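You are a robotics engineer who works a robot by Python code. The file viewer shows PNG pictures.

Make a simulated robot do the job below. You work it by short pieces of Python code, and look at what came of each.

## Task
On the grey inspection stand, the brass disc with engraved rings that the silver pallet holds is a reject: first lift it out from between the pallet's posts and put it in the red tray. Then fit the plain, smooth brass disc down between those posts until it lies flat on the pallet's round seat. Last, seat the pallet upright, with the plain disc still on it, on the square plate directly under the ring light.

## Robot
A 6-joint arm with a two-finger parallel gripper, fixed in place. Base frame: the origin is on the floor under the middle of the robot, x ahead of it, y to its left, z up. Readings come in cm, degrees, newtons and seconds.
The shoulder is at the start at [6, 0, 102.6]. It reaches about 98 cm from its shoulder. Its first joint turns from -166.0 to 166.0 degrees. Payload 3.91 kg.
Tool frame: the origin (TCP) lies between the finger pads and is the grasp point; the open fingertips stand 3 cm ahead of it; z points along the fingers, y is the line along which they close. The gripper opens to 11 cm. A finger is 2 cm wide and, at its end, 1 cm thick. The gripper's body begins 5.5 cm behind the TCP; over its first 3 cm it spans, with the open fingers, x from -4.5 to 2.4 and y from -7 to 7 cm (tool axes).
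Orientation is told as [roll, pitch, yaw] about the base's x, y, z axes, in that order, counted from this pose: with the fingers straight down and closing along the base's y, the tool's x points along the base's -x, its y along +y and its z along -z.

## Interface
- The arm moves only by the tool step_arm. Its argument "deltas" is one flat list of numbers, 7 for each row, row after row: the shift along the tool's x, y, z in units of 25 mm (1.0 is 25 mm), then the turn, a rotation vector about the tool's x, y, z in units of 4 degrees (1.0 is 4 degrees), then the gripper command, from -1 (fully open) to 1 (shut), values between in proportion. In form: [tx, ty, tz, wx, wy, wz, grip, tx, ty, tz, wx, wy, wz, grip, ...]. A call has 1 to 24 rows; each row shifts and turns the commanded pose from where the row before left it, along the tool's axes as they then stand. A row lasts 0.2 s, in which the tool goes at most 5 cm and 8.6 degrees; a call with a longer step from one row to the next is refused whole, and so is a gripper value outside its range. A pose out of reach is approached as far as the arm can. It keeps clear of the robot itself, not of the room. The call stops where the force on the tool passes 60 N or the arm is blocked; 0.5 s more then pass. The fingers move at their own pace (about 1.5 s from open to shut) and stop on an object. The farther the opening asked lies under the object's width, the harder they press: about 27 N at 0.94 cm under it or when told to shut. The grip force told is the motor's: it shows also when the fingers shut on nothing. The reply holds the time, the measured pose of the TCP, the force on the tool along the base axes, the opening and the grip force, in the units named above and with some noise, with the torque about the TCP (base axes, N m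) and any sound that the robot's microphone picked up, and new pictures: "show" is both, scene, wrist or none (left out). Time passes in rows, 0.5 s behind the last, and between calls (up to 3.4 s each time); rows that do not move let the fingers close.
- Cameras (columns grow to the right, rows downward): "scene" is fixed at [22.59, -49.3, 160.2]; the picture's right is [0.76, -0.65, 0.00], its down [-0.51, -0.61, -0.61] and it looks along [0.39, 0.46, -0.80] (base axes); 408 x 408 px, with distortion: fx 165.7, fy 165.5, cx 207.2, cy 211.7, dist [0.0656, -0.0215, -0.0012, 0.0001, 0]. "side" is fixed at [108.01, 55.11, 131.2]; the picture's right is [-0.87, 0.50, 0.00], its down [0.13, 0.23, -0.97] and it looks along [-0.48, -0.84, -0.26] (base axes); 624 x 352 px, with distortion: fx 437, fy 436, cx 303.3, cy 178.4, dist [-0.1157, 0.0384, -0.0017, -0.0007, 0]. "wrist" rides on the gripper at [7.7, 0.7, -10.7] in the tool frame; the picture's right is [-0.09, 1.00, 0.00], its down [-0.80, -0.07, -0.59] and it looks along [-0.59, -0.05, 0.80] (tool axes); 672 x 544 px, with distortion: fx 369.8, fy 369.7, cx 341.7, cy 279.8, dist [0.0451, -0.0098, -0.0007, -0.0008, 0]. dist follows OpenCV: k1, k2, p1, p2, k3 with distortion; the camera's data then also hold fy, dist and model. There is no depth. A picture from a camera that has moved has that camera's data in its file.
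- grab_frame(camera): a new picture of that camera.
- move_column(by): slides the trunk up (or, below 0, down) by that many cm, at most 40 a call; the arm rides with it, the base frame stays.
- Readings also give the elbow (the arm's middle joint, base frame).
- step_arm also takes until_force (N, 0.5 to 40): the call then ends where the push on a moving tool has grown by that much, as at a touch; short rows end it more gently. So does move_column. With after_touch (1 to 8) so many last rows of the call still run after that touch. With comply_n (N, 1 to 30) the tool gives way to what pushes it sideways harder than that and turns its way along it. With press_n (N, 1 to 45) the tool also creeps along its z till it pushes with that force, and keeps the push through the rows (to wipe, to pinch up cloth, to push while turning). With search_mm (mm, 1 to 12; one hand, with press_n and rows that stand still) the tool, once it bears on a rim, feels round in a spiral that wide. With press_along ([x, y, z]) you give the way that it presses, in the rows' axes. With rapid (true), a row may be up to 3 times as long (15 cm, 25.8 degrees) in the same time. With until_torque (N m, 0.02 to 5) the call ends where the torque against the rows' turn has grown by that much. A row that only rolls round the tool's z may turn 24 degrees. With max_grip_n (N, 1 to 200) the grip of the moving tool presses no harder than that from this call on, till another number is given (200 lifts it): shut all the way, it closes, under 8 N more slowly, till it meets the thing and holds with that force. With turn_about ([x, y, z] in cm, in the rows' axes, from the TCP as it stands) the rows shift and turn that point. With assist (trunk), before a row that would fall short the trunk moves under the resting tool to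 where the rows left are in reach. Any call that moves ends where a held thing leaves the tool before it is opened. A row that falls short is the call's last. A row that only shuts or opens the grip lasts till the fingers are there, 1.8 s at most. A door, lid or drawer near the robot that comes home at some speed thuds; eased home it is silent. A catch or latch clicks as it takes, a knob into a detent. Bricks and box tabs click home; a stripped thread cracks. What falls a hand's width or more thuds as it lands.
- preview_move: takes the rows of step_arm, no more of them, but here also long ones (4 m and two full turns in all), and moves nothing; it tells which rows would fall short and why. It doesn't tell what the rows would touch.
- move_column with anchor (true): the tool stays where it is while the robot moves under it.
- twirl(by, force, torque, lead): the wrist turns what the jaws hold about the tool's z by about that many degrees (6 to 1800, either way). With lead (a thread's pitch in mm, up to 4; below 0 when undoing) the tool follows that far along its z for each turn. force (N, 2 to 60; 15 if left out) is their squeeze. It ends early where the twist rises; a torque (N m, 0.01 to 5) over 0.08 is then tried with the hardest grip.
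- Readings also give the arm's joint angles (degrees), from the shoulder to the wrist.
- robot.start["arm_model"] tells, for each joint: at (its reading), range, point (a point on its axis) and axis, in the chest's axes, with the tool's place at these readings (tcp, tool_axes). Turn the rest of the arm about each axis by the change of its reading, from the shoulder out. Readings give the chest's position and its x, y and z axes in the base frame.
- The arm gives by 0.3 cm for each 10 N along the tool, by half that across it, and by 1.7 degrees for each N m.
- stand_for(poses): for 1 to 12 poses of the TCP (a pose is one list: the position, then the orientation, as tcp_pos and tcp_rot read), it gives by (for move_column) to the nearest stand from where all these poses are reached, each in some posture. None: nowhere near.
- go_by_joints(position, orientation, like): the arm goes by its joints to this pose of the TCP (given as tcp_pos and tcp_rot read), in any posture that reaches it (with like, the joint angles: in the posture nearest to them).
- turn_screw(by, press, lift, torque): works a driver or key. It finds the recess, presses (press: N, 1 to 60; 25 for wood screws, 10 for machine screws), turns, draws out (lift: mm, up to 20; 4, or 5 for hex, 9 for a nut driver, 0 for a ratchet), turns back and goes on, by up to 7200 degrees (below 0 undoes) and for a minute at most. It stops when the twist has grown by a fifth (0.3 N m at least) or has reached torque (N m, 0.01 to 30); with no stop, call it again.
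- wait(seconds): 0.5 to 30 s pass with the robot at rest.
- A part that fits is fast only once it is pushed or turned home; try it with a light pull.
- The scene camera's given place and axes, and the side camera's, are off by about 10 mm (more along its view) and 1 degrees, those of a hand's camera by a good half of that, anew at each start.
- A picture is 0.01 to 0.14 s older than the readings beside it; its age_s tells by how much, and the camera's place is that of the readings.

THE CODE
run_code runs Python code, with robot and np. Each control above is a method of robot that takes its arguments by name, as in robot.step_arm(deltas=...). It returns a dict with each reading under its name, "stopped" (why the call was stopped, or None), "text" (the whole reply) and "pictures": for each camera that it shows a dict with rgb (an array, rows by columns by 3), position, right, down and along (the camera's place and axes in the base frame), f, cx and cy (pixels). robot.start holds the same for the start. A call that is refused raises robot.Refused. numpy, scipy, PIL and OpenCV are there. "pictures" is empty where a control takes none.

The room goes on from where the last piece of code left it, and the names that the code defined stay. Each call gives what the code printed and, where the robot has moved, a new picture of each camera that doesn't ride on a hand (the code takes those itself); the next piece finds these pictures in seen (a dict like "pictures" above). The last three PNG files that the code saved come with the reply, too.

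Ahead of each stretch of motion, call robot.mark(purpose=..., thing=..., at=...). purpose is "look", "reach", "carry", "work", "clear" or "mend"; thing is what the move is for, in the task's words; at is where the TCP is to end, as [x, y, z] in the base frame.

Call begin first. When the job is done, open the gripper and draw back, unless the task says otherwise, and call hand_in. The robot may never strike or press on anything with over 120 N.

Request:
begin()

```text
The code runs in /workdir/runs/start0.
time_s: 0.0
tcp_pos: [47.17, -3.24, 121.13]
tcp_rot: [0.0, -0.1, 0.1]
force: [-1.2, -0.1, -0.1]
moment: [0.0, 0.01, 0.0]
width: 11.02
grasp_force: 0.1
joint angles: [4.7, 0.5, 0.0, 96.8, 0.0, 82.7, -4.7]
elbow: [10.18, -0.37, 142.53]
trunk travel left (down, up): [-45.1, 15.9]
chest position: [0.04, -0.08, 102.46]
chest axes: [[1.0, 0.0004, -0.0001], [-0.0004, 1.0, 0.0], [0.0001, 0.0, 1.0]]
at 0 s; pictures: scene, side
```

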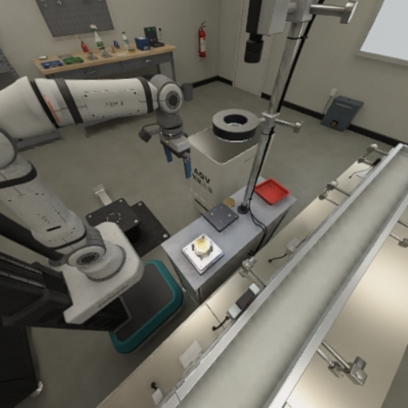

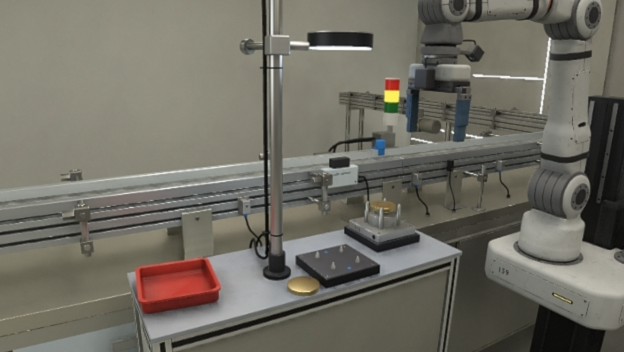

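```python
import numpy as np, cv2
from PIL import Image
print({k:v for k,v in robot.start.items() if k not in('pictures',)})
P0={}
for c in ['scene','side','wrist']:
    r=robot.grab_frame(camera=c)
    p=r['pictures'][c]; P0[c]=p
    print(c,{k:v for k,v in p.items() if k!='rgb'})
    
def crop(p,box,s,name):
    im=Image.fromarray(p['rgb']).crop(box)
    im=im.resize((int(im.width*s),int(im.height*s)),Image.BICUBIC); im.save(name)
crop(P0['scene'],(150,160,310,300),6,'a.png')
crop(P0['side'],(270,180,450,310),6,'b.png')
crop(P0['wrist'],(0,0,672,544),1.5,'c.png')
```

```text
{'stopped': None, 'text': 'time_s: 0.0\ntcp_pos: [47.17, -3.24, 121.13]\ntcp_rot: [0.0, -0.1, 0.1]\nforce: [-1.2, -0.1, -0.1]\nmoment: [0.0, 0.01, 0.0]\nwidth: 11.02\ngrasp_force: 0.1\njoint angles: [4.7, 0.5, 0.0, 96.8, 0.0, 82.7, -4.7]\nelbow: [10.18, -0.37, 142.53]\ntrunk travel left (down, up): [-45.1, 15.9]\nchest position: [0.04, -0.08, 102.46]\nchest axes: [[1.0, 0.0004, -0.0001], [-0.0004, 1.0, 0.0], [0.0001, 0.0, 1.0]]', 'time_s': 0.0, 'tcp_pos': [47.17, -3.24, 121.13], 'tcp_rot': [0.0, -0.1, 0.1], 'force': [-1.2, -0.1, -0.1], 'moment': [0.0, 0.01, 0.0], 'width': 11.02, 'grasp_force': 0.1, 'joint angles': [4.7, 0.5, 0.0, 96.8, 0.0, 82.7, -4.7], 'elbow': [10.18, -0.37, 142.53], 'trunk travel left (down, up)': [-45.1, 15.9], 'chest position': [0.04, -0.08, 102.46], 'chest axes': [[1.0, 0.0004, -0.0001], [-0.0004, 1.0, 0.0], [0.0001, 0.0, 1.0]], 'arm_model': {'at': [4.67, 0.48, 0.0, 96.85, 0.0, 82.67, -4.7], 'range': [[-164.0, 164.0], [-84.0, 118.0], [0.0, 0.0], [2.0, 147.0], [-164.0, 164.0], [-115.0, 115.0], [-172.0, 172.0]], 'point': [[5.99, 0.0, -15.98], [5.99, 0.0, 0.02], [6.09, -0.01, 12.02], [10.09, -0.34, 39.98], [22.28, -1.33, 42.22], [47.15, -3.36, 39.02], [47.15, -3.36, 32.02]], 'axis':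 [[0.0001, 0.0, -1.0], [0.0814, 0.9967, 0.0], [0.0, 0.0, 0.0], [0.0814, 0.9967, 0.0], [0.9886, -0.0807, -0.1275], [0.0814, 0.9967, 0.0], [0.0002, 0.0, -1.0]], 'slides': [False, False, False, False, False, False, False], 'tcp': [47.15, -3.36, 18.52], 'tool_axes': [[-1.0, -0.0005, -0.0002], [-0.0005, 1.0, 0.0], [0.0002, 0.0, -1.0]]}}
scene {'position': array([ 22.59, -49.3 , 160.2 ]), 'right': array([ 0.7634, -0.6459,  0.    ]), 'down': array([-0.5136, -0.6071, -0.6064]), 'along': array([ 0.3916,  0.4629, -0.7952]), 'f': 165.7, 'cx': 207.2, 'cy': 211.7, 'fy': 165.5, 'dist': array([ 0.0656, -0.0215, -0.0012,  0.0001,  0.    ]), 'model': 'radial', 'age_s': 0.052}
side {'position': array([108.01,  55.11, 131.2 ]), 'right': array([-0.8676,  0.4972,  0.    ]), 'down': array([ 0.13  ,  0.2268, -0.9652]), 'along': array([-0.4799, -0.8375, -0.2614]), 'f': 437.0, 'cx': 303.3, 'cy': 178.4, 'fy': 436.0, 'dist': array([-0.1157,  0.0384, -0.0017, -0.0007,  0.    ]), 'model': 'radial', 'age_s': 0.06}
wrist {'position': array([ 39.35,  -2.63, 131.71]), 'right': array([0.0869, 0.9962, 0.0017]), 'down': array([ 0.8006, -0.0708,  0.5949]), 'along': array([ 0.5927, -0.0503, -0.8038]), 'f': 369.8, 'cx': 341.7, 'cy': 279.8, 'fy': 369.7, 'dist': array([ 0.0451, -0.0098, -0.0007, -0.0008,  0.    ]), 'model': 'radial', 'age_s': 0.047}
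at 0 s; pictures: a.png, b.png, c.png
```

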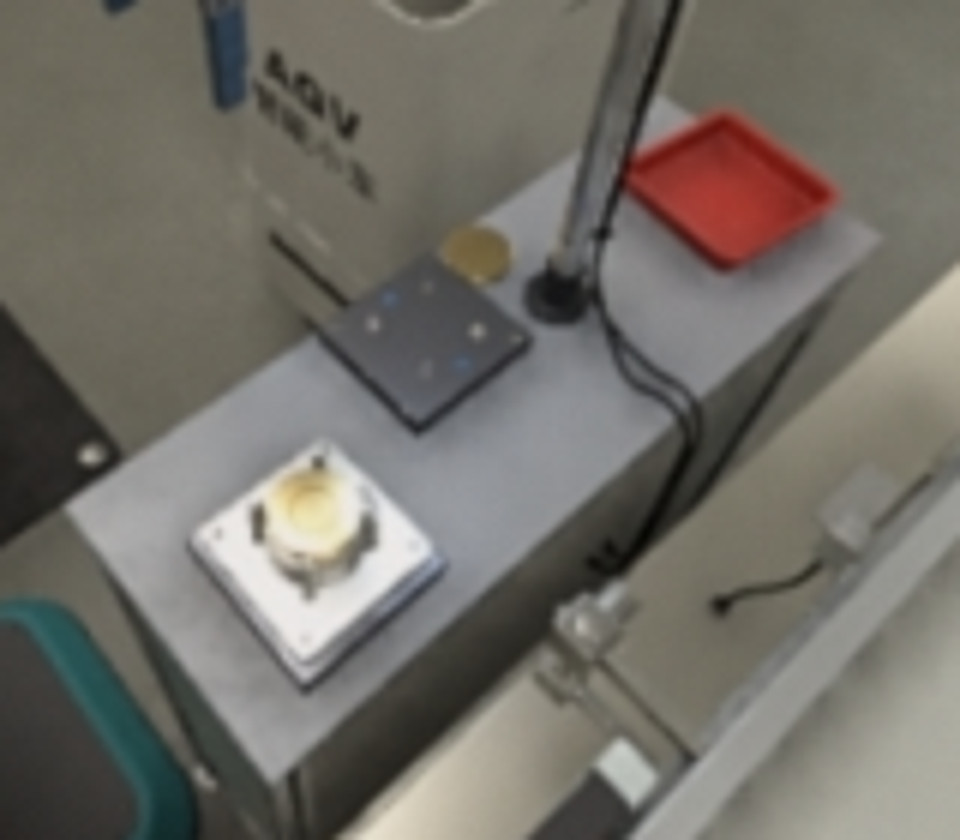

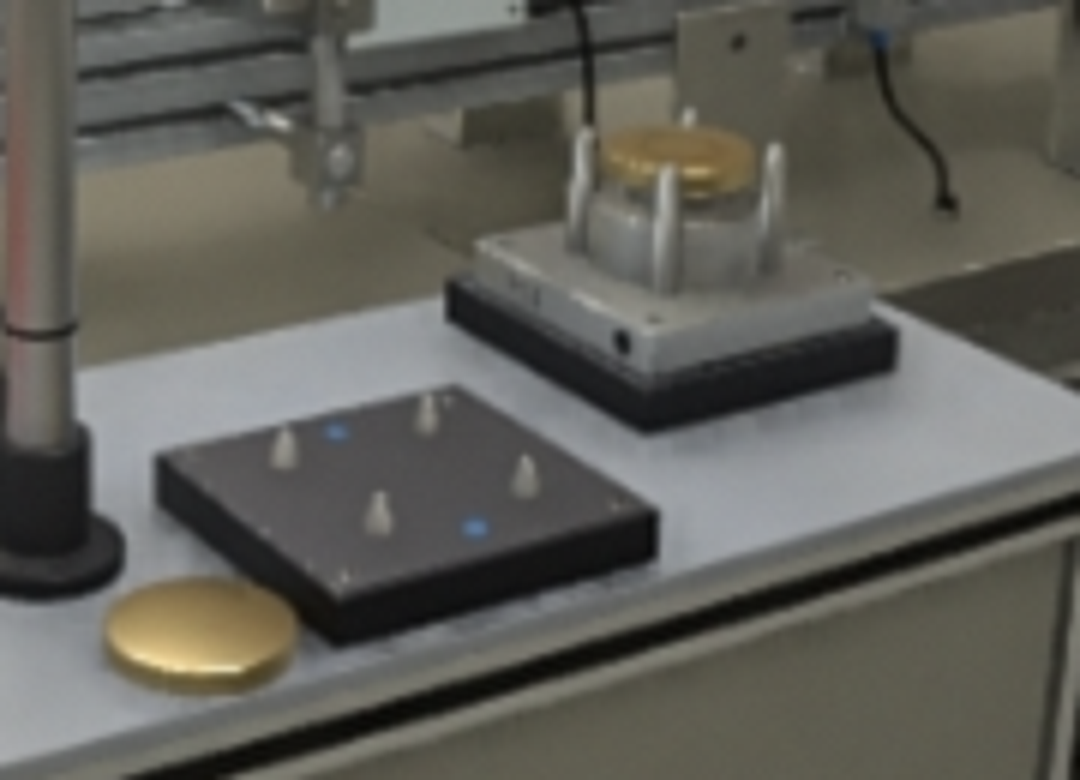

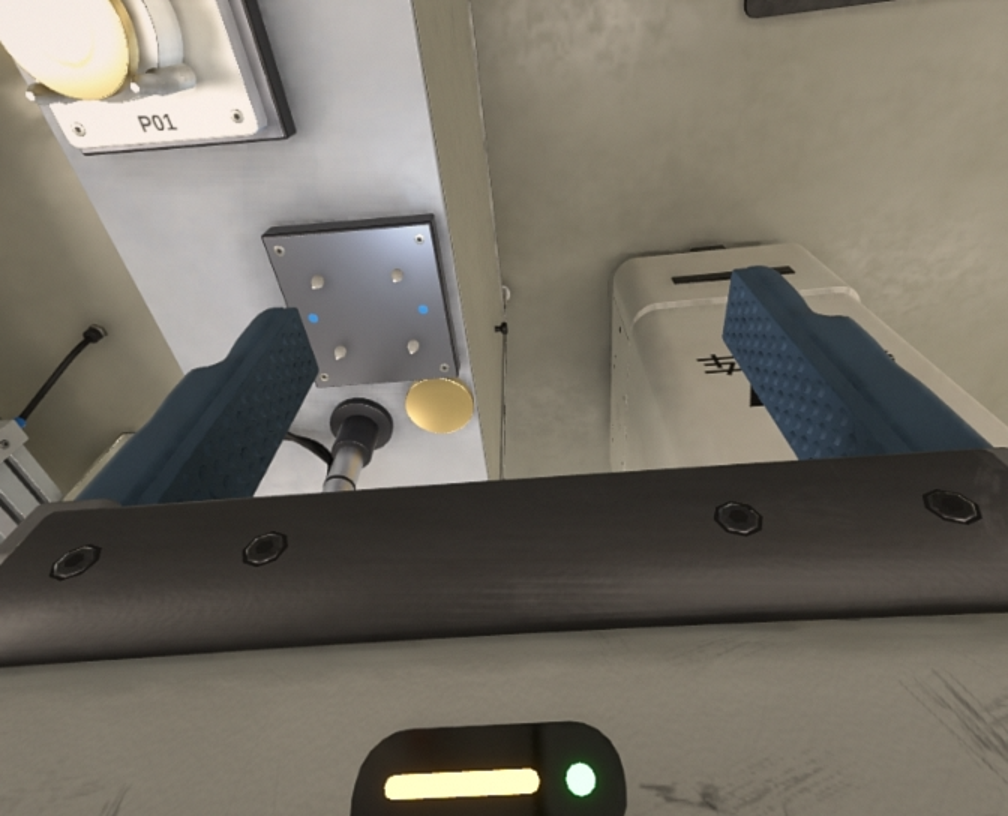

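```python
from scipy.spatial.transform import Rotation as Rot
from scipy.optimize import least_squares
from PIL import ImageDraw
def avg(c,n=8):
    ims=[];
    for i in range(n):
        p=robot.grab_frame(camera=c)['pictures'][c]; ims.append(p['rgb'].astype(float))
    p=dict(p); p['rgb']=np.clip(np.mean(ims,0)+.5,0,255).astype(np.uint8); return p
def K(p): return np.array([[p['f'],0,p['cx']],[0,p.get('fy',p['f']),p['cy']],[0,0,1.]])
def Rc(p):
    M=np.array([p['right'],p['down'],p['along']],float); u,s,vt=np.linalg.svd(M); return u@vt
def proj(p,X):
    X=np.atleast_2d(np.array(X,float)); Y=(X-p['position'])@Rc(p).T
    return cv2.projectPoints(Y.reshape(-1,1,3),np.zeros(3),np.zeros(3),K(p),np.array(p['dist'],float))[0].reshape(-1,2)
def ray(p,uv):
    n=cv2.undistortPoints(np.array(uv,float).reshape(-1,1,2),K(p),np.array(p['dist'],float)).reshape(2)
    d=Rc(p).T@np.array([n[0],n[1],1]); return d/np.linalg.norm(d)
def onz(p,uv,z):
    d=ray(p,uv); return p['position']+d*(z-p['position'][2])/d[2]
def tri(obs):
    A=np.zeros((3,3));b=np.zeros(3)
    for p,uv in obs:
        d=ray(p,uv);M=np.eye(3)-np.outer(d,d);A+=M;b+=M@p['position']
    X=np.linalg.solve(A,b)
    return X,[np.round(proj(p,X)[0]-uv,1) for p,uv in obs]
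def grid(p,box,s,name,step=10,pts=None,gamma=1):
    a=p['rgb']
    if gamma!=1: a=(255*(a/255.)**gamma).astype(np.uint8)
    im=Image.fromarray(a).crop(box); im=im.resize((int(im.width*s),int(im.height*s)),Image.BICUBIC)
    d=ImageDraw.Draw(im)
    for x in range((box[0]//step+1)*step,box[2],step):
        X=(x-box[0]+.5)*s; d.line([X,0,X,8],fill=(0,255,0)); d.text((X+2,8),str(x),fill=(0,255,0))
    for y in range((box[1]//step+1)*step,box[3],step):
        Y=(y-box[1]+.5)*s; d.line([0,Y,8,Y],fill=(0,255,0)); d.text((10,Y-5),str(y),fill=(0,255,0))
    if pts is not None:
        for u,v in pts:
            X=(u-box[0]+.5)*s;Y=(v-box[1]+.5)*s; d.ellipse([X-1.5,Y-1.5,X+1.5,Y+1.5],fill=(255,0,255))
    im.save(name)
np.set_printoptions(precision=2,suppress=True)
for c in P0: P0[c]=avg(c)
print(robot.grab_frame(camera='side')['text'])
grid(P0['wrist'],(160,130,330,310),6,'a.png')
grid(P0['wrist'],(0,0,210,120),5,'b.png')
grid(P0['side'],(280,190,430,300),8,'c.png')
```

```text
taken
at 0 s; pictures: a.png, b.png, c.png
```

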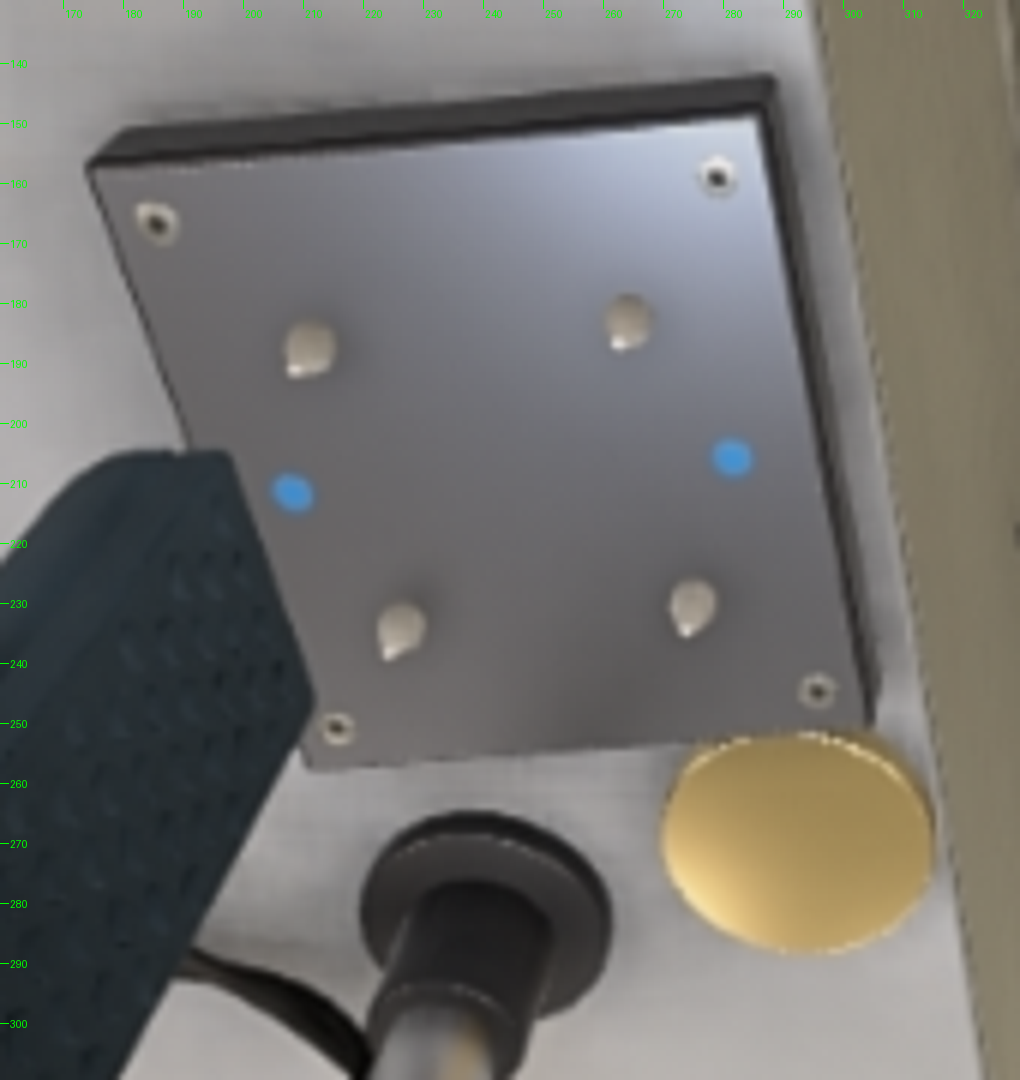

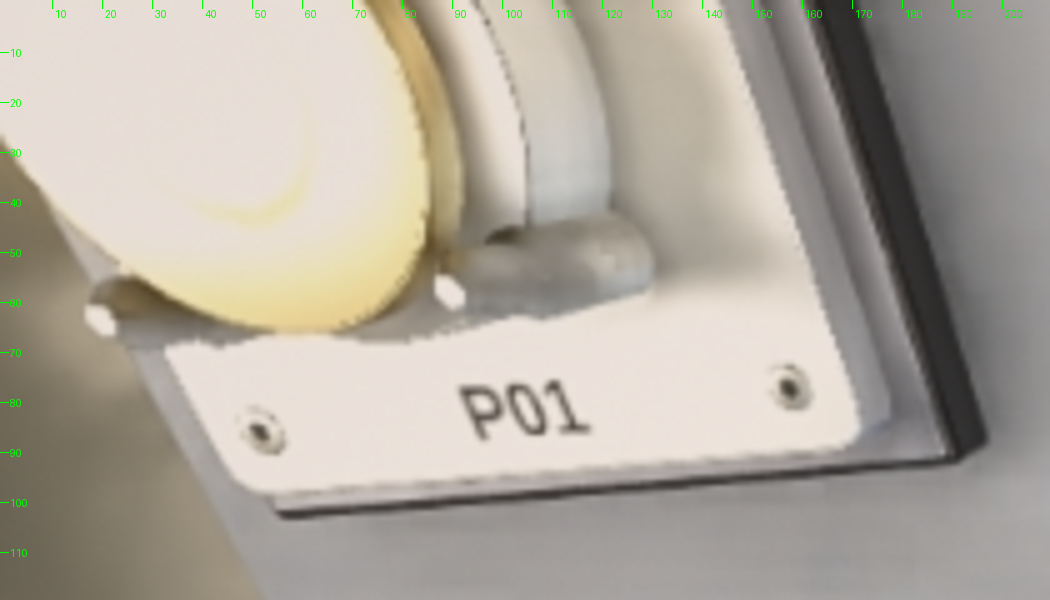

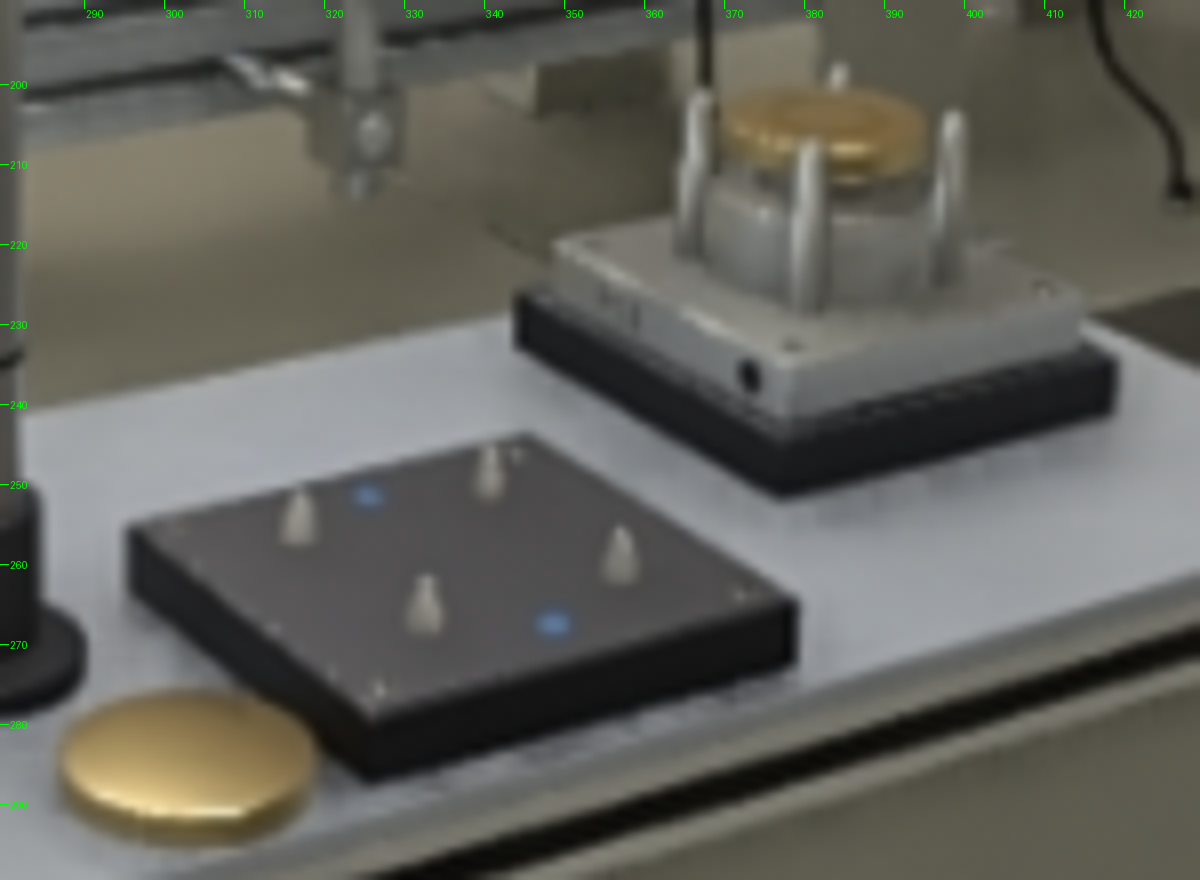

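```python
def cv(b,s): return lambda X,Y:np.array([b[0]+X/s-.5,b[1]+Y/s-.5])
w1=cv((160,130),6); w2=cv((0,0),5); s1=cv((280,190),8); c1=cv((150,160),6)
OBS={
'blue-':{'wrist':w1(293,493),'side':s1(368,495),'scene':c1(461,363)},
'blue+':{'wrist':w1(732,458),'side':s1(553,624),'scene':c1(390,299)},
'pin--':{'wrist':w1(293,372),'side':s1(490,445)},
'pin-+':{'wrist':w1(618,345),'side':s1(621,527)},
'pin+-':{'wrist':w1(387,654),'side':s1(300,490)},
'pin++':{'wrist':w1(687,631),'side':s1(426,576)},
'scr--':{'wrist':w1(157,224),'side':s1(517,454)},
'scr-+':{'wrist':w1(717,177),'side':s1(741,594)},
'scr++':{'wrist':w1(818,691),'side':s1(380,688)},
'scr+-':{'wrist':w1(337,728),'side':s1(178,530)},
'cor--':{'wrist':w1(88,168),'side':s1(527,433),'scene':c1(417,422)},
'cor-+':{'wrist':w1(760,113),'side':s1(797,601),'scene':c1(320,330)},
'cor+-':{'wrist':w1(308,772),'side':s1(128,530),'scene':c1(532,338)},
'ps+-':{'wrist':w2(260,432),'side':s1(594,244),'scene':c1(412,546)},
'ps++':{'wrist':w2(790,387),'side':s1(793,346)},
'ps-+':{'side':s1(1044,289),'scene':c1(217,535)},
'post+-':{'wrist':w2(101,320),'side':s1(699,92)},
'post++':{'wrist':w2(450,291),'side':s1(810,142)},
'disc':{'wrist':w1(798,846),'side':s1(188,755),'scene':c1(477,252)},
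'bot-+':{'wrist':w1(775,75),'side':s1(797,662)},
}
for k,o in OBS.items():
    X,e=tri([(P0[c],uv) for c,uv in o.items()]); print(k,X,e)
grid(P0['side'],(120,230,300,340),6,'a.png')
grid(P0['scene'],(170,90,310,290),5,'b.png')
grid(P0['side'],(220,0,500,160),4,'c.png')
```

```text
blue- [ 59.33 -19.88  90.7 ] [array([6.8, 9.6]), array([ 0.1, -2.3]), array([-1.1,  2.5])]
blue+ [ 59.39 -10.95  90.57] [array([6.1, 9.9]), array([ 0.1, -2.2]), array([-1. ,  2.4])]
pin-- [ 55.46 -19.49  90.91] [array([-0.3,  0.4]), array([0.2, 0.1])]
pin-+ [ 55.47 -13.2   90.9 ] [array([-0.6,  0.7]), array([0.4, 0.3])]
pin+- [ 61.74 -19.46  90.95] [array([-0.5,  0.6]), array([0.3, 0.3])]
pin++ [ 61.74 -13.13  91.  ] [array([-0.7,  0.9]), array([0.6, 0.4])]
scr-- [ 52.94 -21.79  89.23] [array([ 0.1, -0.1]), array([-0., -0.])]
scr-+ [ 53.   -11.03  89.22] [array([-0.7,  0.8]), array([0.5, 0.2])]
scr++ [ 64.42 -11.01  89.4 ] [array([-1. ,  1.3]), array([0.9, 0.6])]
scr+- [ 64.32 -21.69  89.45] [array([-0.4,  0.5]), array([0.3, 0.2])]
cor-- [ 52.71 -21.6   90.55] [array([ 8.6, 11.2]), array([ 0.2, -2.5]), array([-1.2,  2.5])]
cor-+ [52.73 -9.26 90.27] [array([ 6.2, 11. ]), array([ 0. , -2.2]), array([-1.1,  2.2])]
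cor+- [ 66.   -21.77  90.38] [array([5.7, 7.5]), array([-0.3, -2.1]), array([-1.1,  2.3])]
ps+- [ 44.72 -29.48  92.4 ] [array([12.1, 12.5]), array([-0.2, -2.4]), array([-1.5,  2.2])]
ps++ [ 43.72 -20.57  91.15] [array([ 0., -0.]), array([-0., -0.])]
ps-+ [ 35.51 -18.9   91.89] [array([-1.1,  0.1]), array([-0.6, -0. ])]
post+- [ 41.44 -28.57  96.63] [array([ 0.6, -0.7]), array([-0.2, -0.2])]
post++ [ 41.45 -22.98  96.57] [array([ 0.2, -0.2]), array([-0.1, -0.1])]
disc [ 69.89 -11.48  89.36] [array([5.3, 8.4]), array([ 0.1, -2. ]), array([-0.8,  2.5])]
bot-+ [51.78 -9.94 87.33] [array([-0.9,  1.1]), array([0.7, 0.3])]
at 0 s; pictures: a.png, b.png, c.png
```

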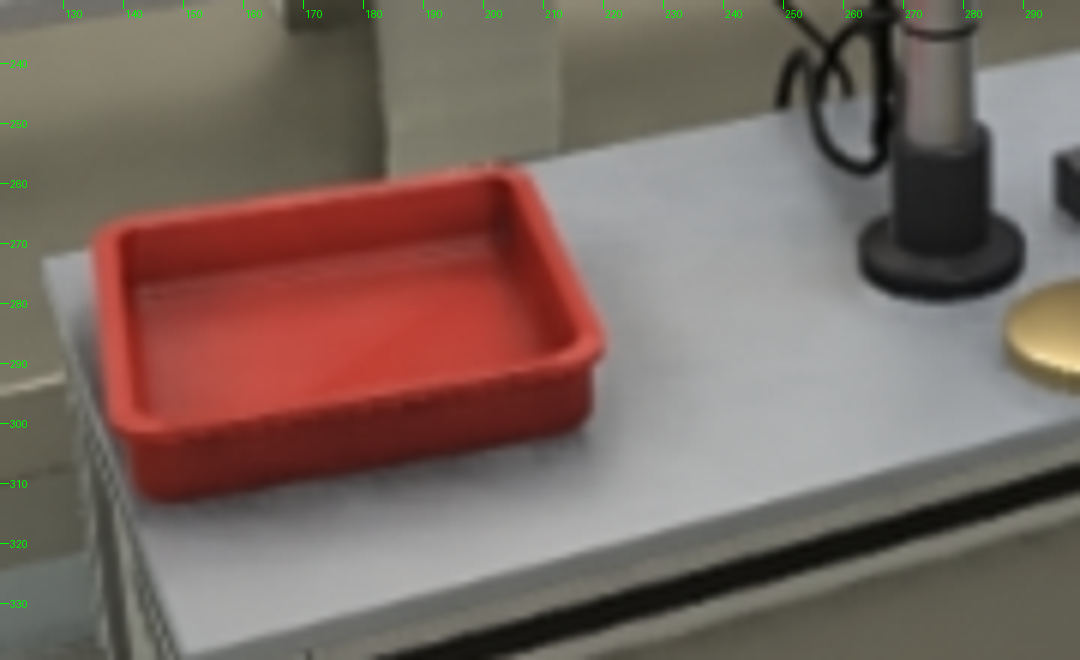

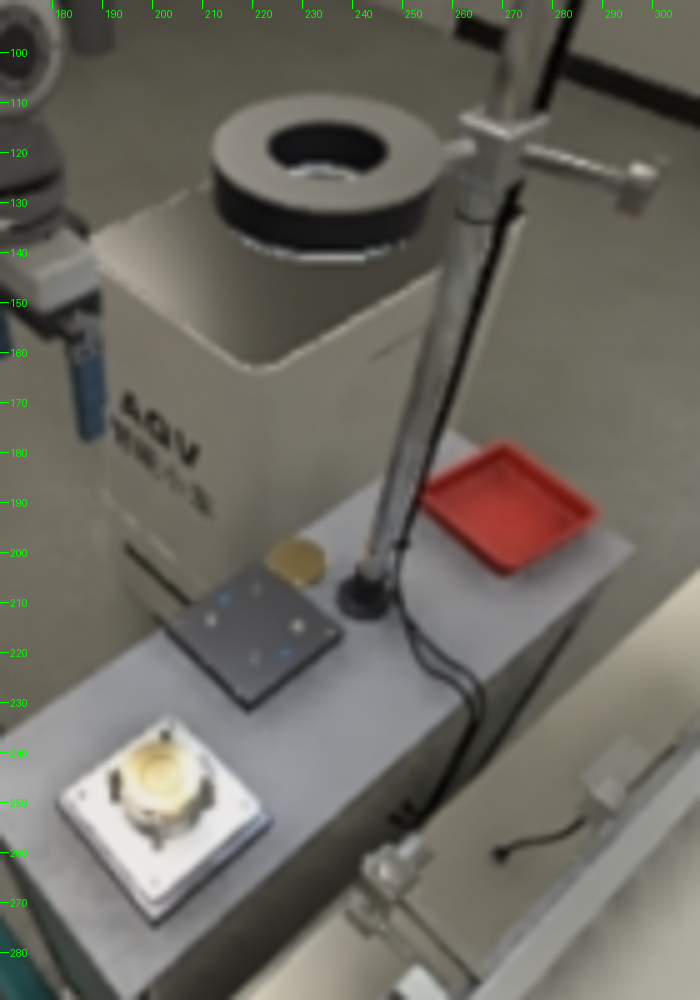

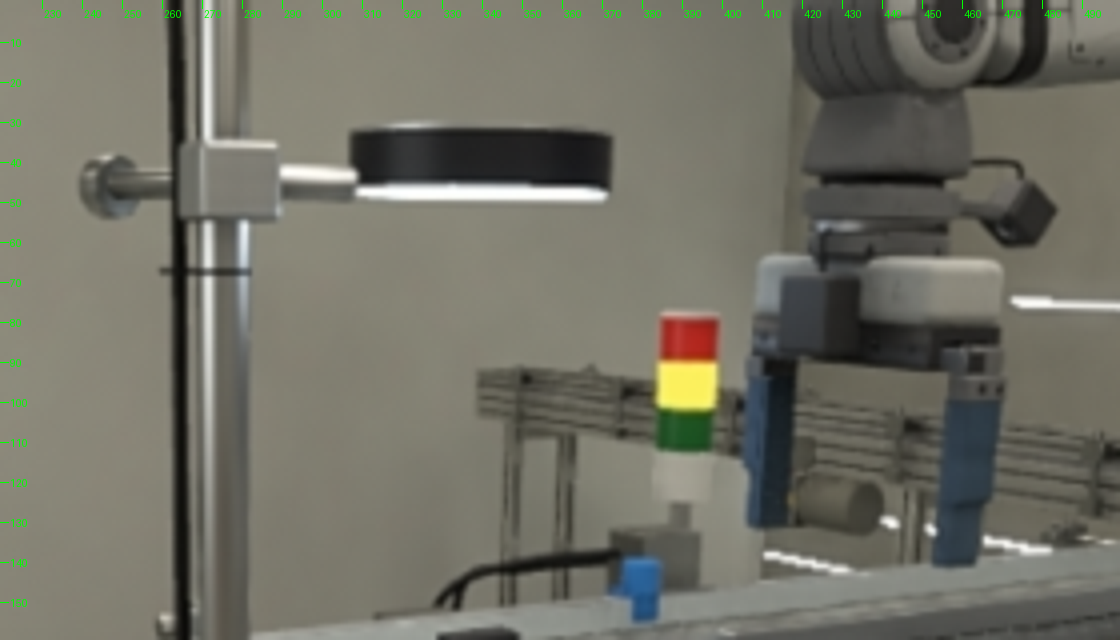

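```python
s2=cv((120,230),6); c2=cv((170,90),5); s3=cv((220,0),4)
OBS.update({
'tray+-':{'side':s2(92,226),'scene':c2(601,511)},
'tray--':{'side':s2(521,158),'scene':c2(505,570)},
'tray++':{'side':s2(117,440),'scene':c2(506,439)},
'tab+-':{'side':s2(44,259),'scene':c2(634,548)},
'tab++':{'side':s2(183,655),'scene':c2(447,426)},
'ringtop':{'side':s3(481,129),'scene':c2(328,150)},
})
KN={'f-':([47.17,-3.24-6.0,118.13],{'side':s3(767,527),'scene':c2(92,435)}),
    'f+':([47.17,-3.24+6.0,118.13],{'side':s3(955,565)})}
def adj(p,x):
    q=dict(p); q['position']=p['position']+x[:3]; R=Rot.from_rotvec(np.radians(x[3:6])).as_matrix()
    for k in('right','down','along'): q[k]=R@p[k]
    return q
names=list(OBS); cams=['wrist','side','scene']
X0=np.array([tri([(P0[c],uv) for c,uv in OBS[k].items()])[0] for k in names])
def res(x):
    C={c:adj(P0[c],x[6*i:6*i+6]) for i,c in enumerate(cams)}; X=x[18:].reshape(-1,3); r=[]
    for k,Xk in zip(names,X):
        for c,uv in OBS[k].items(): r+=list((proj(C[c],Xk)[0]-uv)/0.4)
    for k,(Xk,o) in KN.items():
        for c,uv in o.items(): r+=list((proj(C[c],Xk)[0]-uv)/0.8)
    r+=list(x[:3]/.4)+list(x[3:6]/.4)+list(x[6:9]/.8)+list(x[9:12]/.7)+list(x[12:15]/.8)+list(x[15:18]/.7)
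    zi=[X[names.index(k),2] for k in names if k[:3] in('scr','cor','blu')]
    r+=list((np.array(zi)-np.mean(zi))/.05)
    return np.array(r)
S=least_squares(res,np.r_[np.zeros(18),X0.ravel()],loss='soft_l1')
print(S.cost,S.x[:18].reshape(3,6))
for k,X in zip(names,S.x[18:].reshape(-1,3)): print(k,X)
C={c:adj(P0[c],S.x[6*i:6*i+6]) for i,c in enumerate(cams)}
print(S.fun[-31:])
grid(P0['scene'],(0,0,408,408),2.5,'a.png',20)
grid(P0['side'],(0,0,624,352),2,'b.png',20)
```

```text
12.606871788559125 [[ 1.15 -0.28 -0.07  0.09 -0.13 -0.1 ]
 [ 0.11  0.04  0.01  0.08  0.5   0.55]
 [-0.36  0.04 -0.35 -1.03  0.5  -0.05]]
blue- [ 59.47 -20.81  90.05]
blue+ [ 59.47 -11.8   90.04]
pin-- [ 56.34 -19.39  91.59]
pin-+ [ 56.32 -13.17  91.6 ]
pin+- [ 62.53 -19.38  91.54]
pin++ [ 62.5  -13.12  91.61]
scr-- [ 53.88 -21.64  90.  ]
scr-+ [ 53.88 -11.02  90.  ]
scr++ [ 65.12 -11.    90.01]
scr+- [ 65.09 -21.61  90.01]
cor-- [ 52.78 -22.55  90.01]
cor-+ [ 52.8  -10.01  89.99]
cor+- [ 66.16 -22.57  89.99]
ps+- [ 44.86 -30.48  91.93]
ps++ [ 44.82 -20.39  91.99]
ps-+ [ 34.55 -20.62  91.79]
post+- [ 42.61 -28.25  97.36]
post++ [ 42.6  -22.73  97.34]
disc [ 69.96 -12.36  88.8 ]
bot-+ [52.68 -9.92 88.13]
tray+- [ 98.98 -30.13  91.17]
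tray-- [ 84.37 -28.7   91.22]
tray++ [100.54 -15.96  90.98]
tab+- [100.24 -34.85  88.05]
tab++ [100.35  -8.45  88.32]
ringtop [ 59.57 -17.33 137.08]
[ 0.17 -0.2  -0.47  0.14  2.87 -0.71 -0.19  0.23 -0.33 -0.26  0.14  0.05
  0.01  0.12  0.72  0.78 -0.45  0.05 -0.44 -1.47  0.72 -0.07  0.74  0.56
 -0.15 -0.19 -0.06  0.01 -0.07 -0.46 -0.38]
at 0 s; pictures: a.png, b.png
```

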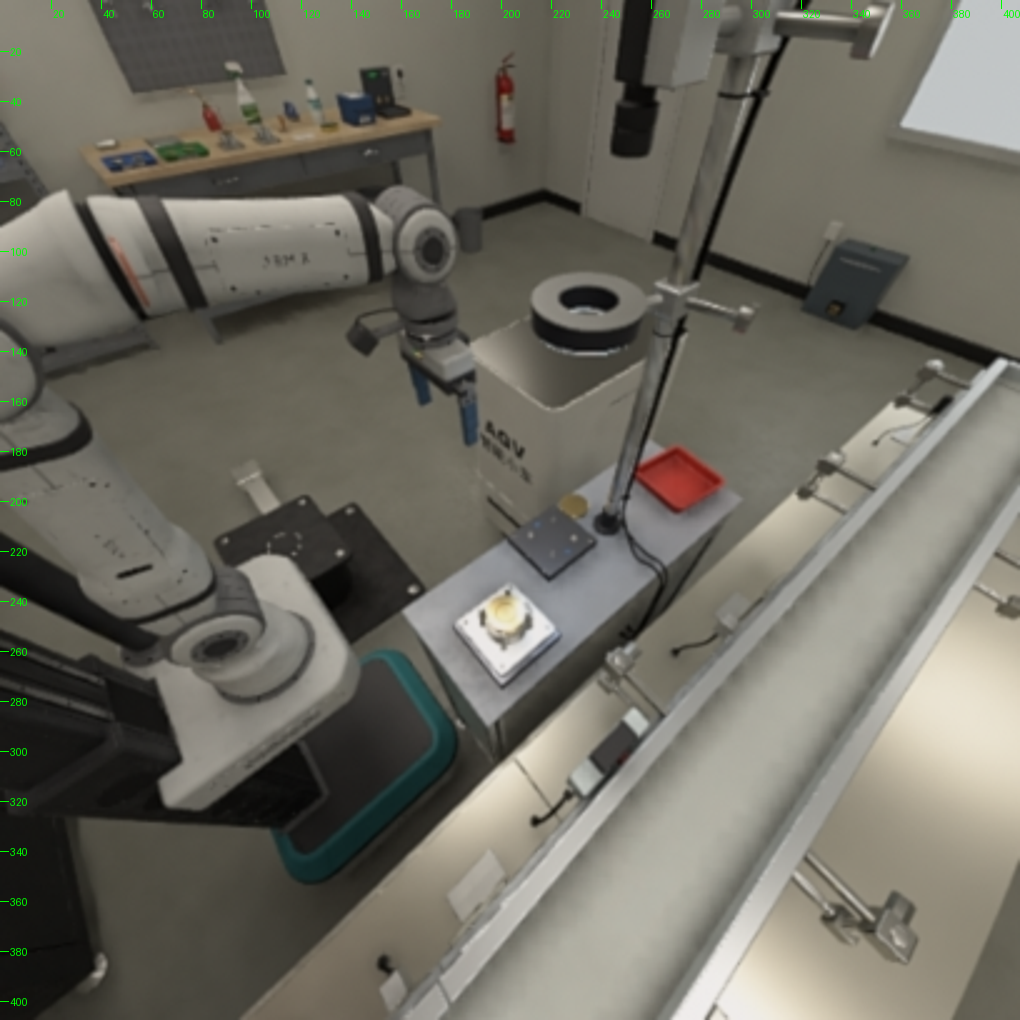

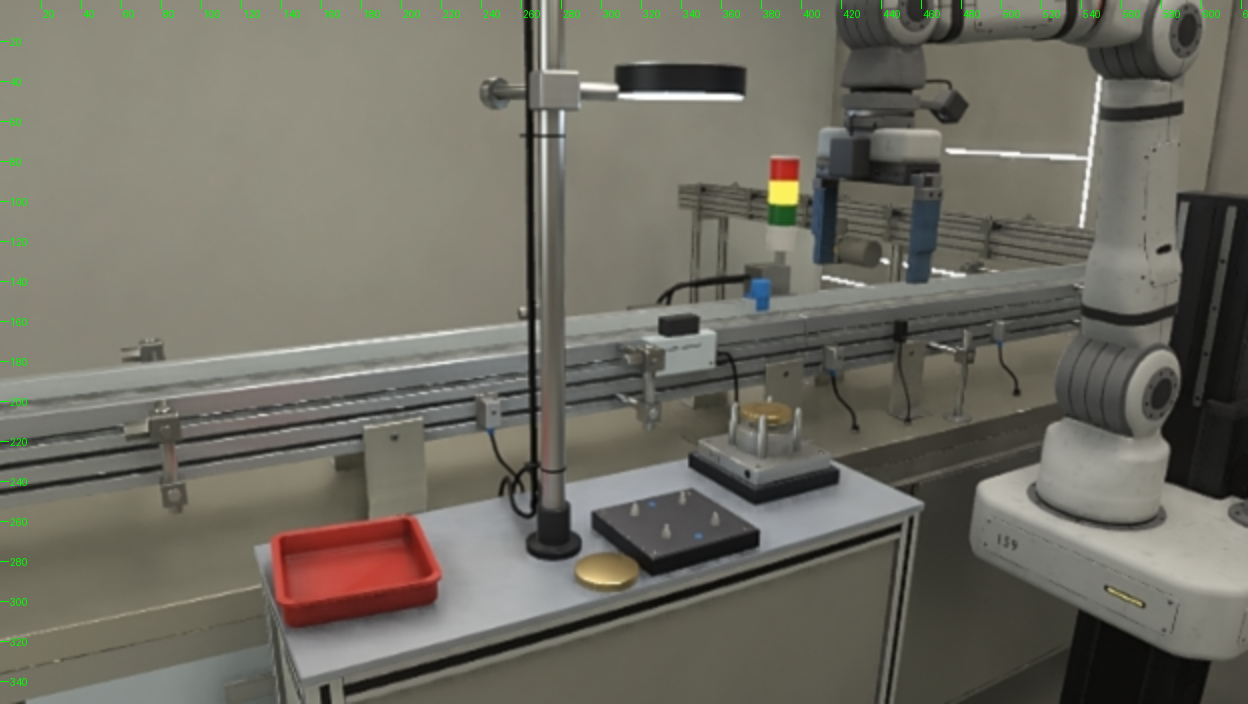

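```python
def ortho(p,z,xr,yr,s,name,step=1,gamma=1,draw=None):
    xs=np.arange(xr[0],xr[1],1/s); ys=np.arange(yr[1],yr[0],-1/s)
    G=np.stack(list(np.meshgrid(xs,ys))+[np.full((len(ys),len(xs)),z)],-1).reshape(-1,3)
    uv=proj(p,G).reshape(len(ys),len(xs),2).astype(np.float32)
    a=cv2.remap(p['rgb'],uv[...,0],uv[...,1],cv2.INTER_CUBIC)
    if gamma!=1: a=(255*(a/255.)**gamma).astype(np.uint8)
    im=Image.fromarray(a); d=ImageDraw.Draw(im)
    for x in np.arange(np.ceil(xr[0]),xr[1],step):
        d.text(((x-xr[0])*s+2,2),'%g'%x,fill=(0,255,0))
        for y in np.arange(np.ceil(yr[0]),yr[1],step):
            X=(x-xr[0])*s;Y=(yr[1]-y)*s; d.ellipse([X-1,Y-1,X+1,Y+1],fill=(0,255,0))
    for y in np.arange(np.ceil(yr[0]),yr[1],step): d.text((2,(yr[1]-y)*s-10),'%g'%y,fill=(0,255,0))
    for poly in (draw or []): d.line([((x-xr[0])*s,(yr[1]-y)*s) for x,y in poly],fill=(255,0,255))
    im.save(name)
ortho(C['wrist'],89.0,(60,80),(-26,-6),45,'a.png')
ortho(C['side'],89.0,(60,104),(-34,-6),25,'b.png',2)
im=np.hstack([P0['wrist']['rgb'][170:330,100:230],P0['wrist']['rgb'][170:330,470:600]])
grid(P0['wrist'],(110,170,230,300),5,'t1.png',gamma=.6);grid(P0['wrist'],(470,170,590,300),5,'t2.png',gamma=.6)
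def hs(ns,o):
    ims=[Image.open(n) for n in ns]; W=sum(i.width for i in ims);H=max(i.height for i in ims); im=Image.new('RGB',(W,H));x=0
    for i in ims: im.paste(i,(x,0));x+=i.width
    import os
    for n in ns: os.remove(n)
    im.save(o)
hs(['t1.png','t2.png'],'c.png')
for sy in(-1,1):
  for sx in(-1,1):
    for yy in (5.51,6.51): print(sx,sy,yy,proj(P0['wrist'],[47.17+sx,-3.24+sy*yy,118.13]),proj(C['wrist'],[47.17+sx,-3.24+sy*yy,118.13]))
```

```text
-1 -1 5.51 [[206.77 226.47]] [[203.82 200.06]]
-1 -1 6.51 [[182.64 228.24]] [[178.39 202.03]]
1 -1 5.51 [[220.69 266.6 ]] [[218.86 244.21]]
1 -1 6.51 [[198.34 268.2 ]] [[195.42 245.98]]
-1 1 5.51 [[479.68 204.69]] [[492.08 175.19]]
-1 1 6.51 [[505.82 202.44]] [[519.82 172.56]]
1 1 5.51 [[473.2  247.88]] [[484.22 223.02]]
1 1 6.51 [[497.29 246.04]] [[509.64 220.88]]
at 0 s; pictures: a.png, b.png, c.png
```

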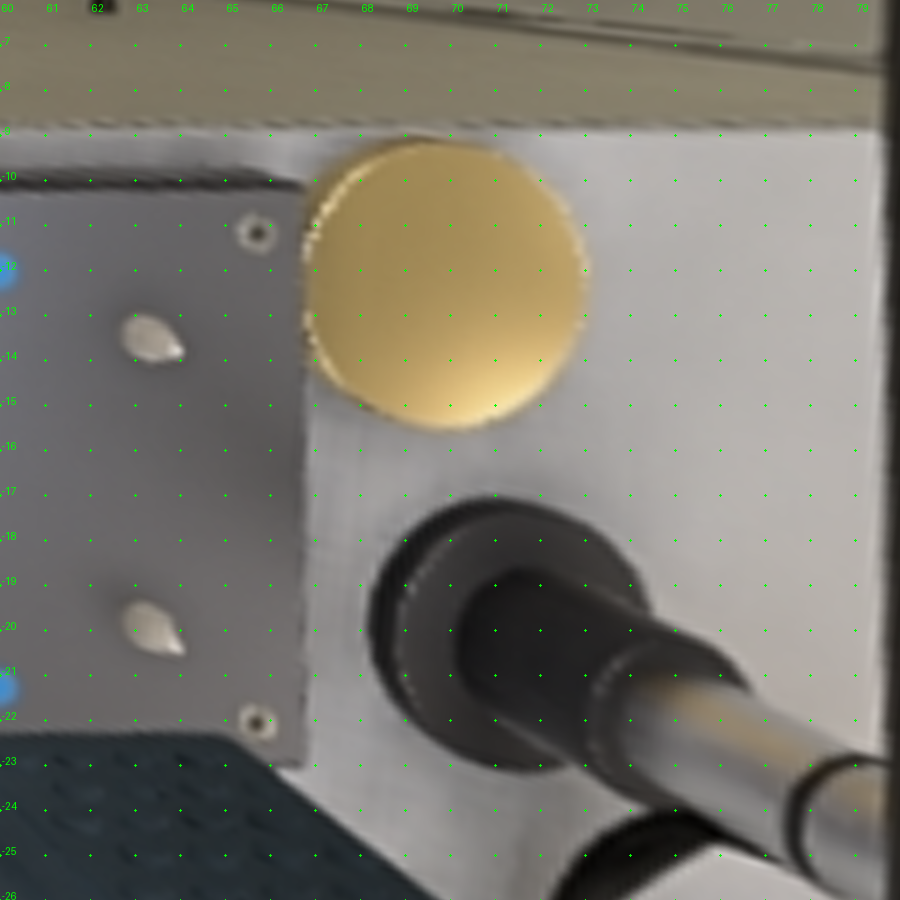

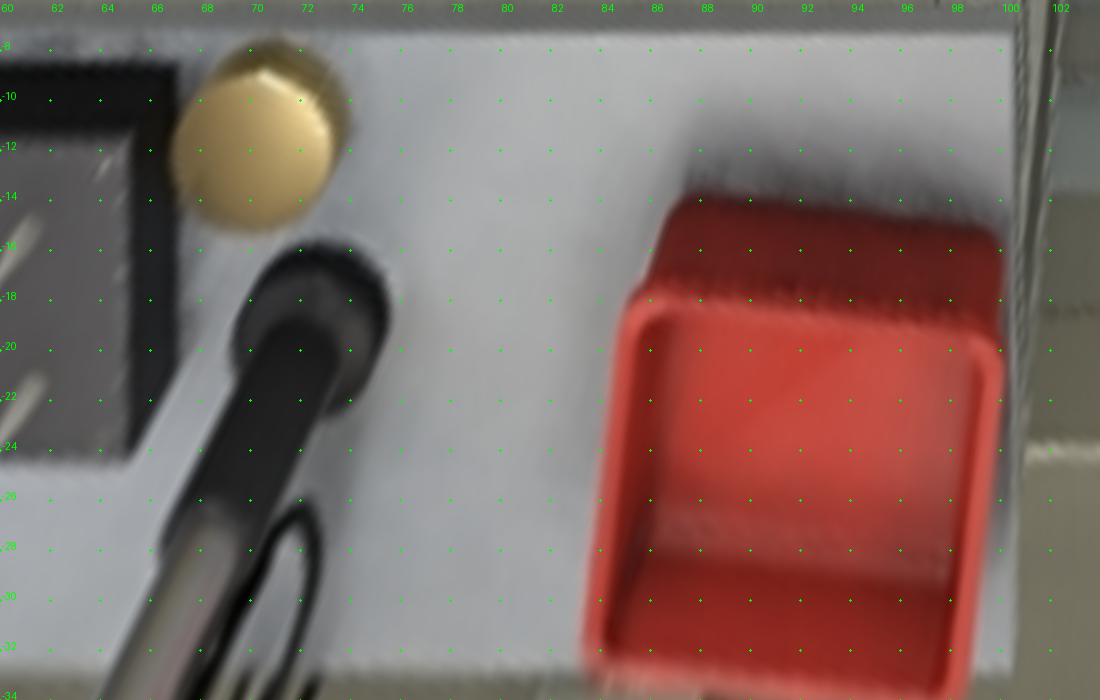

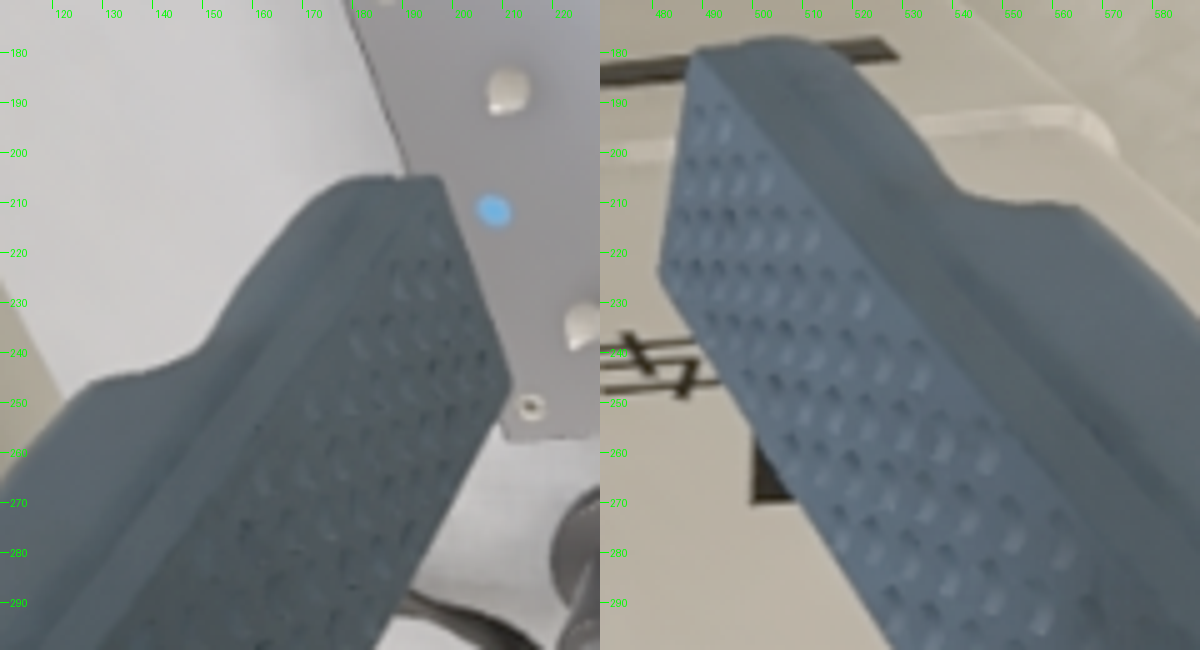

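```python
np.set_printoptions(precision=3,suppress=True)
for i in range(5):
    r=robot.grab_frame(camera='wrist'); p=r['pictures']['wrist']; print(p['position'],p['right']*10,p['along']*10,[k for k in r])
np.set_printoptions(precision=2,suppress=True)
# tool pose implied by the nominal camera pose
T0=P0['wrist']['position']-np.array([-7.7,0.7,10.7]); print(T0)
KN={'f-':(T0+[0,-6.0,-3],{'side':s3(767,527),'scene':c2(92,435)}),
    'f+':(T0+[0,6.0,-3],{'side':s3(955,565)}),
    'a':(T0+[-1,-5.5,-3],{'wrist':np.array([197.7,204.6])}),'b':(T0+[1,-5.5,-3],{'wrist':np.array([211.9,246.4])}),
    'c':(T0+[-1,5.5,-3],{'wrist':np.array([488.2,179.0])}),'d':(T0+[1,5.5,-3],{'wrist':np.array([481.2,224.3])})}
S=least_squares(res,S.x,loss='soft_l1')
print(S.cost,S.x[:18].reshape(3,6))
PT={k:X for k,X in zip(names,S.x[18:].reshape(-1,3))}
for k in PT: print(k,PT[k])
C={c:adj(P0[c],S.x[6*i:6*i+6]) for i,c in enumerate(cams)}
print(S.fun[-41:-27])
grid(P0['scene'],(180,110,290,220),9,'a.png')
grid(P0['wrist'],(390,140,672,330),4,'b.png')
```

```text
[ 39.35  -2.63 131.71] [0.869 9.962 0.017] [ 5.927 -0.503 -8.038] ['stopped', 'text', 'taken', 'pictures']
[ 39.35  -2.63 131.71] [0.869 9.962 0.017] [ 5.927 -0.503 -8.038] ['stopped', 'text', 'taken', 'pictures']
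[ 39.35  -2.63 131.71] [0.869 9.962 0.017] [ 5.927 -0.503 -8.038] ['stopped', 'text', 'taken', 'pictures']
[ 39.35  -2.63 131.71] [0.869 9.962 0.017] [ 5.927 -0.503 -8.038] ['stopped', 'text', 'taken', 'pictures']
[ 39.35  -2.63 131.71] [0.869 9.962 0.017] [ 5.927 -0.503 -8.038] ['stopped', 'text', 'taken', 'pictures']
[ 47.05  -3.33 121.01]
18.34592751973724 [[ 0.99 -0.15 -0.43 -0.01 -0.29 -0.12]
 [ 0.13 -0.08  0.04  0.28  0.53  0.47]
 [-0.39  0.04 -0.56 -0.92  0.57 -0.11]]
blue- [ 59.38 -20.72  89.86]
blue+ [ 59.37 -11.72  89.85]
pin-- [ 56.24 -19.29  91.39]
pin-+ [ 56.22 -13.09  91.41]
pin+- [ 62.43 -19.3   91.34]
pin++ [ 62.39 -13.04  91.42]
scr-- [ 53.79 -21.54  89.82]
scr-+ [ 53.78 -10.93  89.82]
scr++ [ 65.01 -10.93  89.82]
scr+- [ 65.   -21.52  89.82]
cor-- [ 52.69 -22.45  89.82]
cor-+ [52.7  -9.93 89.81]
cor+- [ 66.06 -22.49  89.81]
ps+- [ 44.79 -30.35  91.72]
ps++ [ 44.75 -20.26  91.81]
ps-+ [ 34.46 -20.5   91.61]
post+- [ 42.53 -28.11  97.15]
post++ [ 42.52 -22.59  97.15]
disc [ 69.86 -12.29  88.61]
bot-+ [52.59 -9.84 87.96]
tray+- [ 98.87 -30.08  90.92]
tray-- [ 84.26 -28.64  90.98]
tray++ [100.45 -15.93  90.76]
tab+- [100.12 -34.8   87.78]
tab++ [100.26  -8.42  88.13]
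ringtop [ 59.55 -17.33 136.88]
[ 0.02 -0.3   0.22  0.05 -0.69  0.02 -0.36 -2.04  1.58  1.1   0.16 -1.05
 -0.65  2.38]
at 0 s; pictures: a.png, b.png
```

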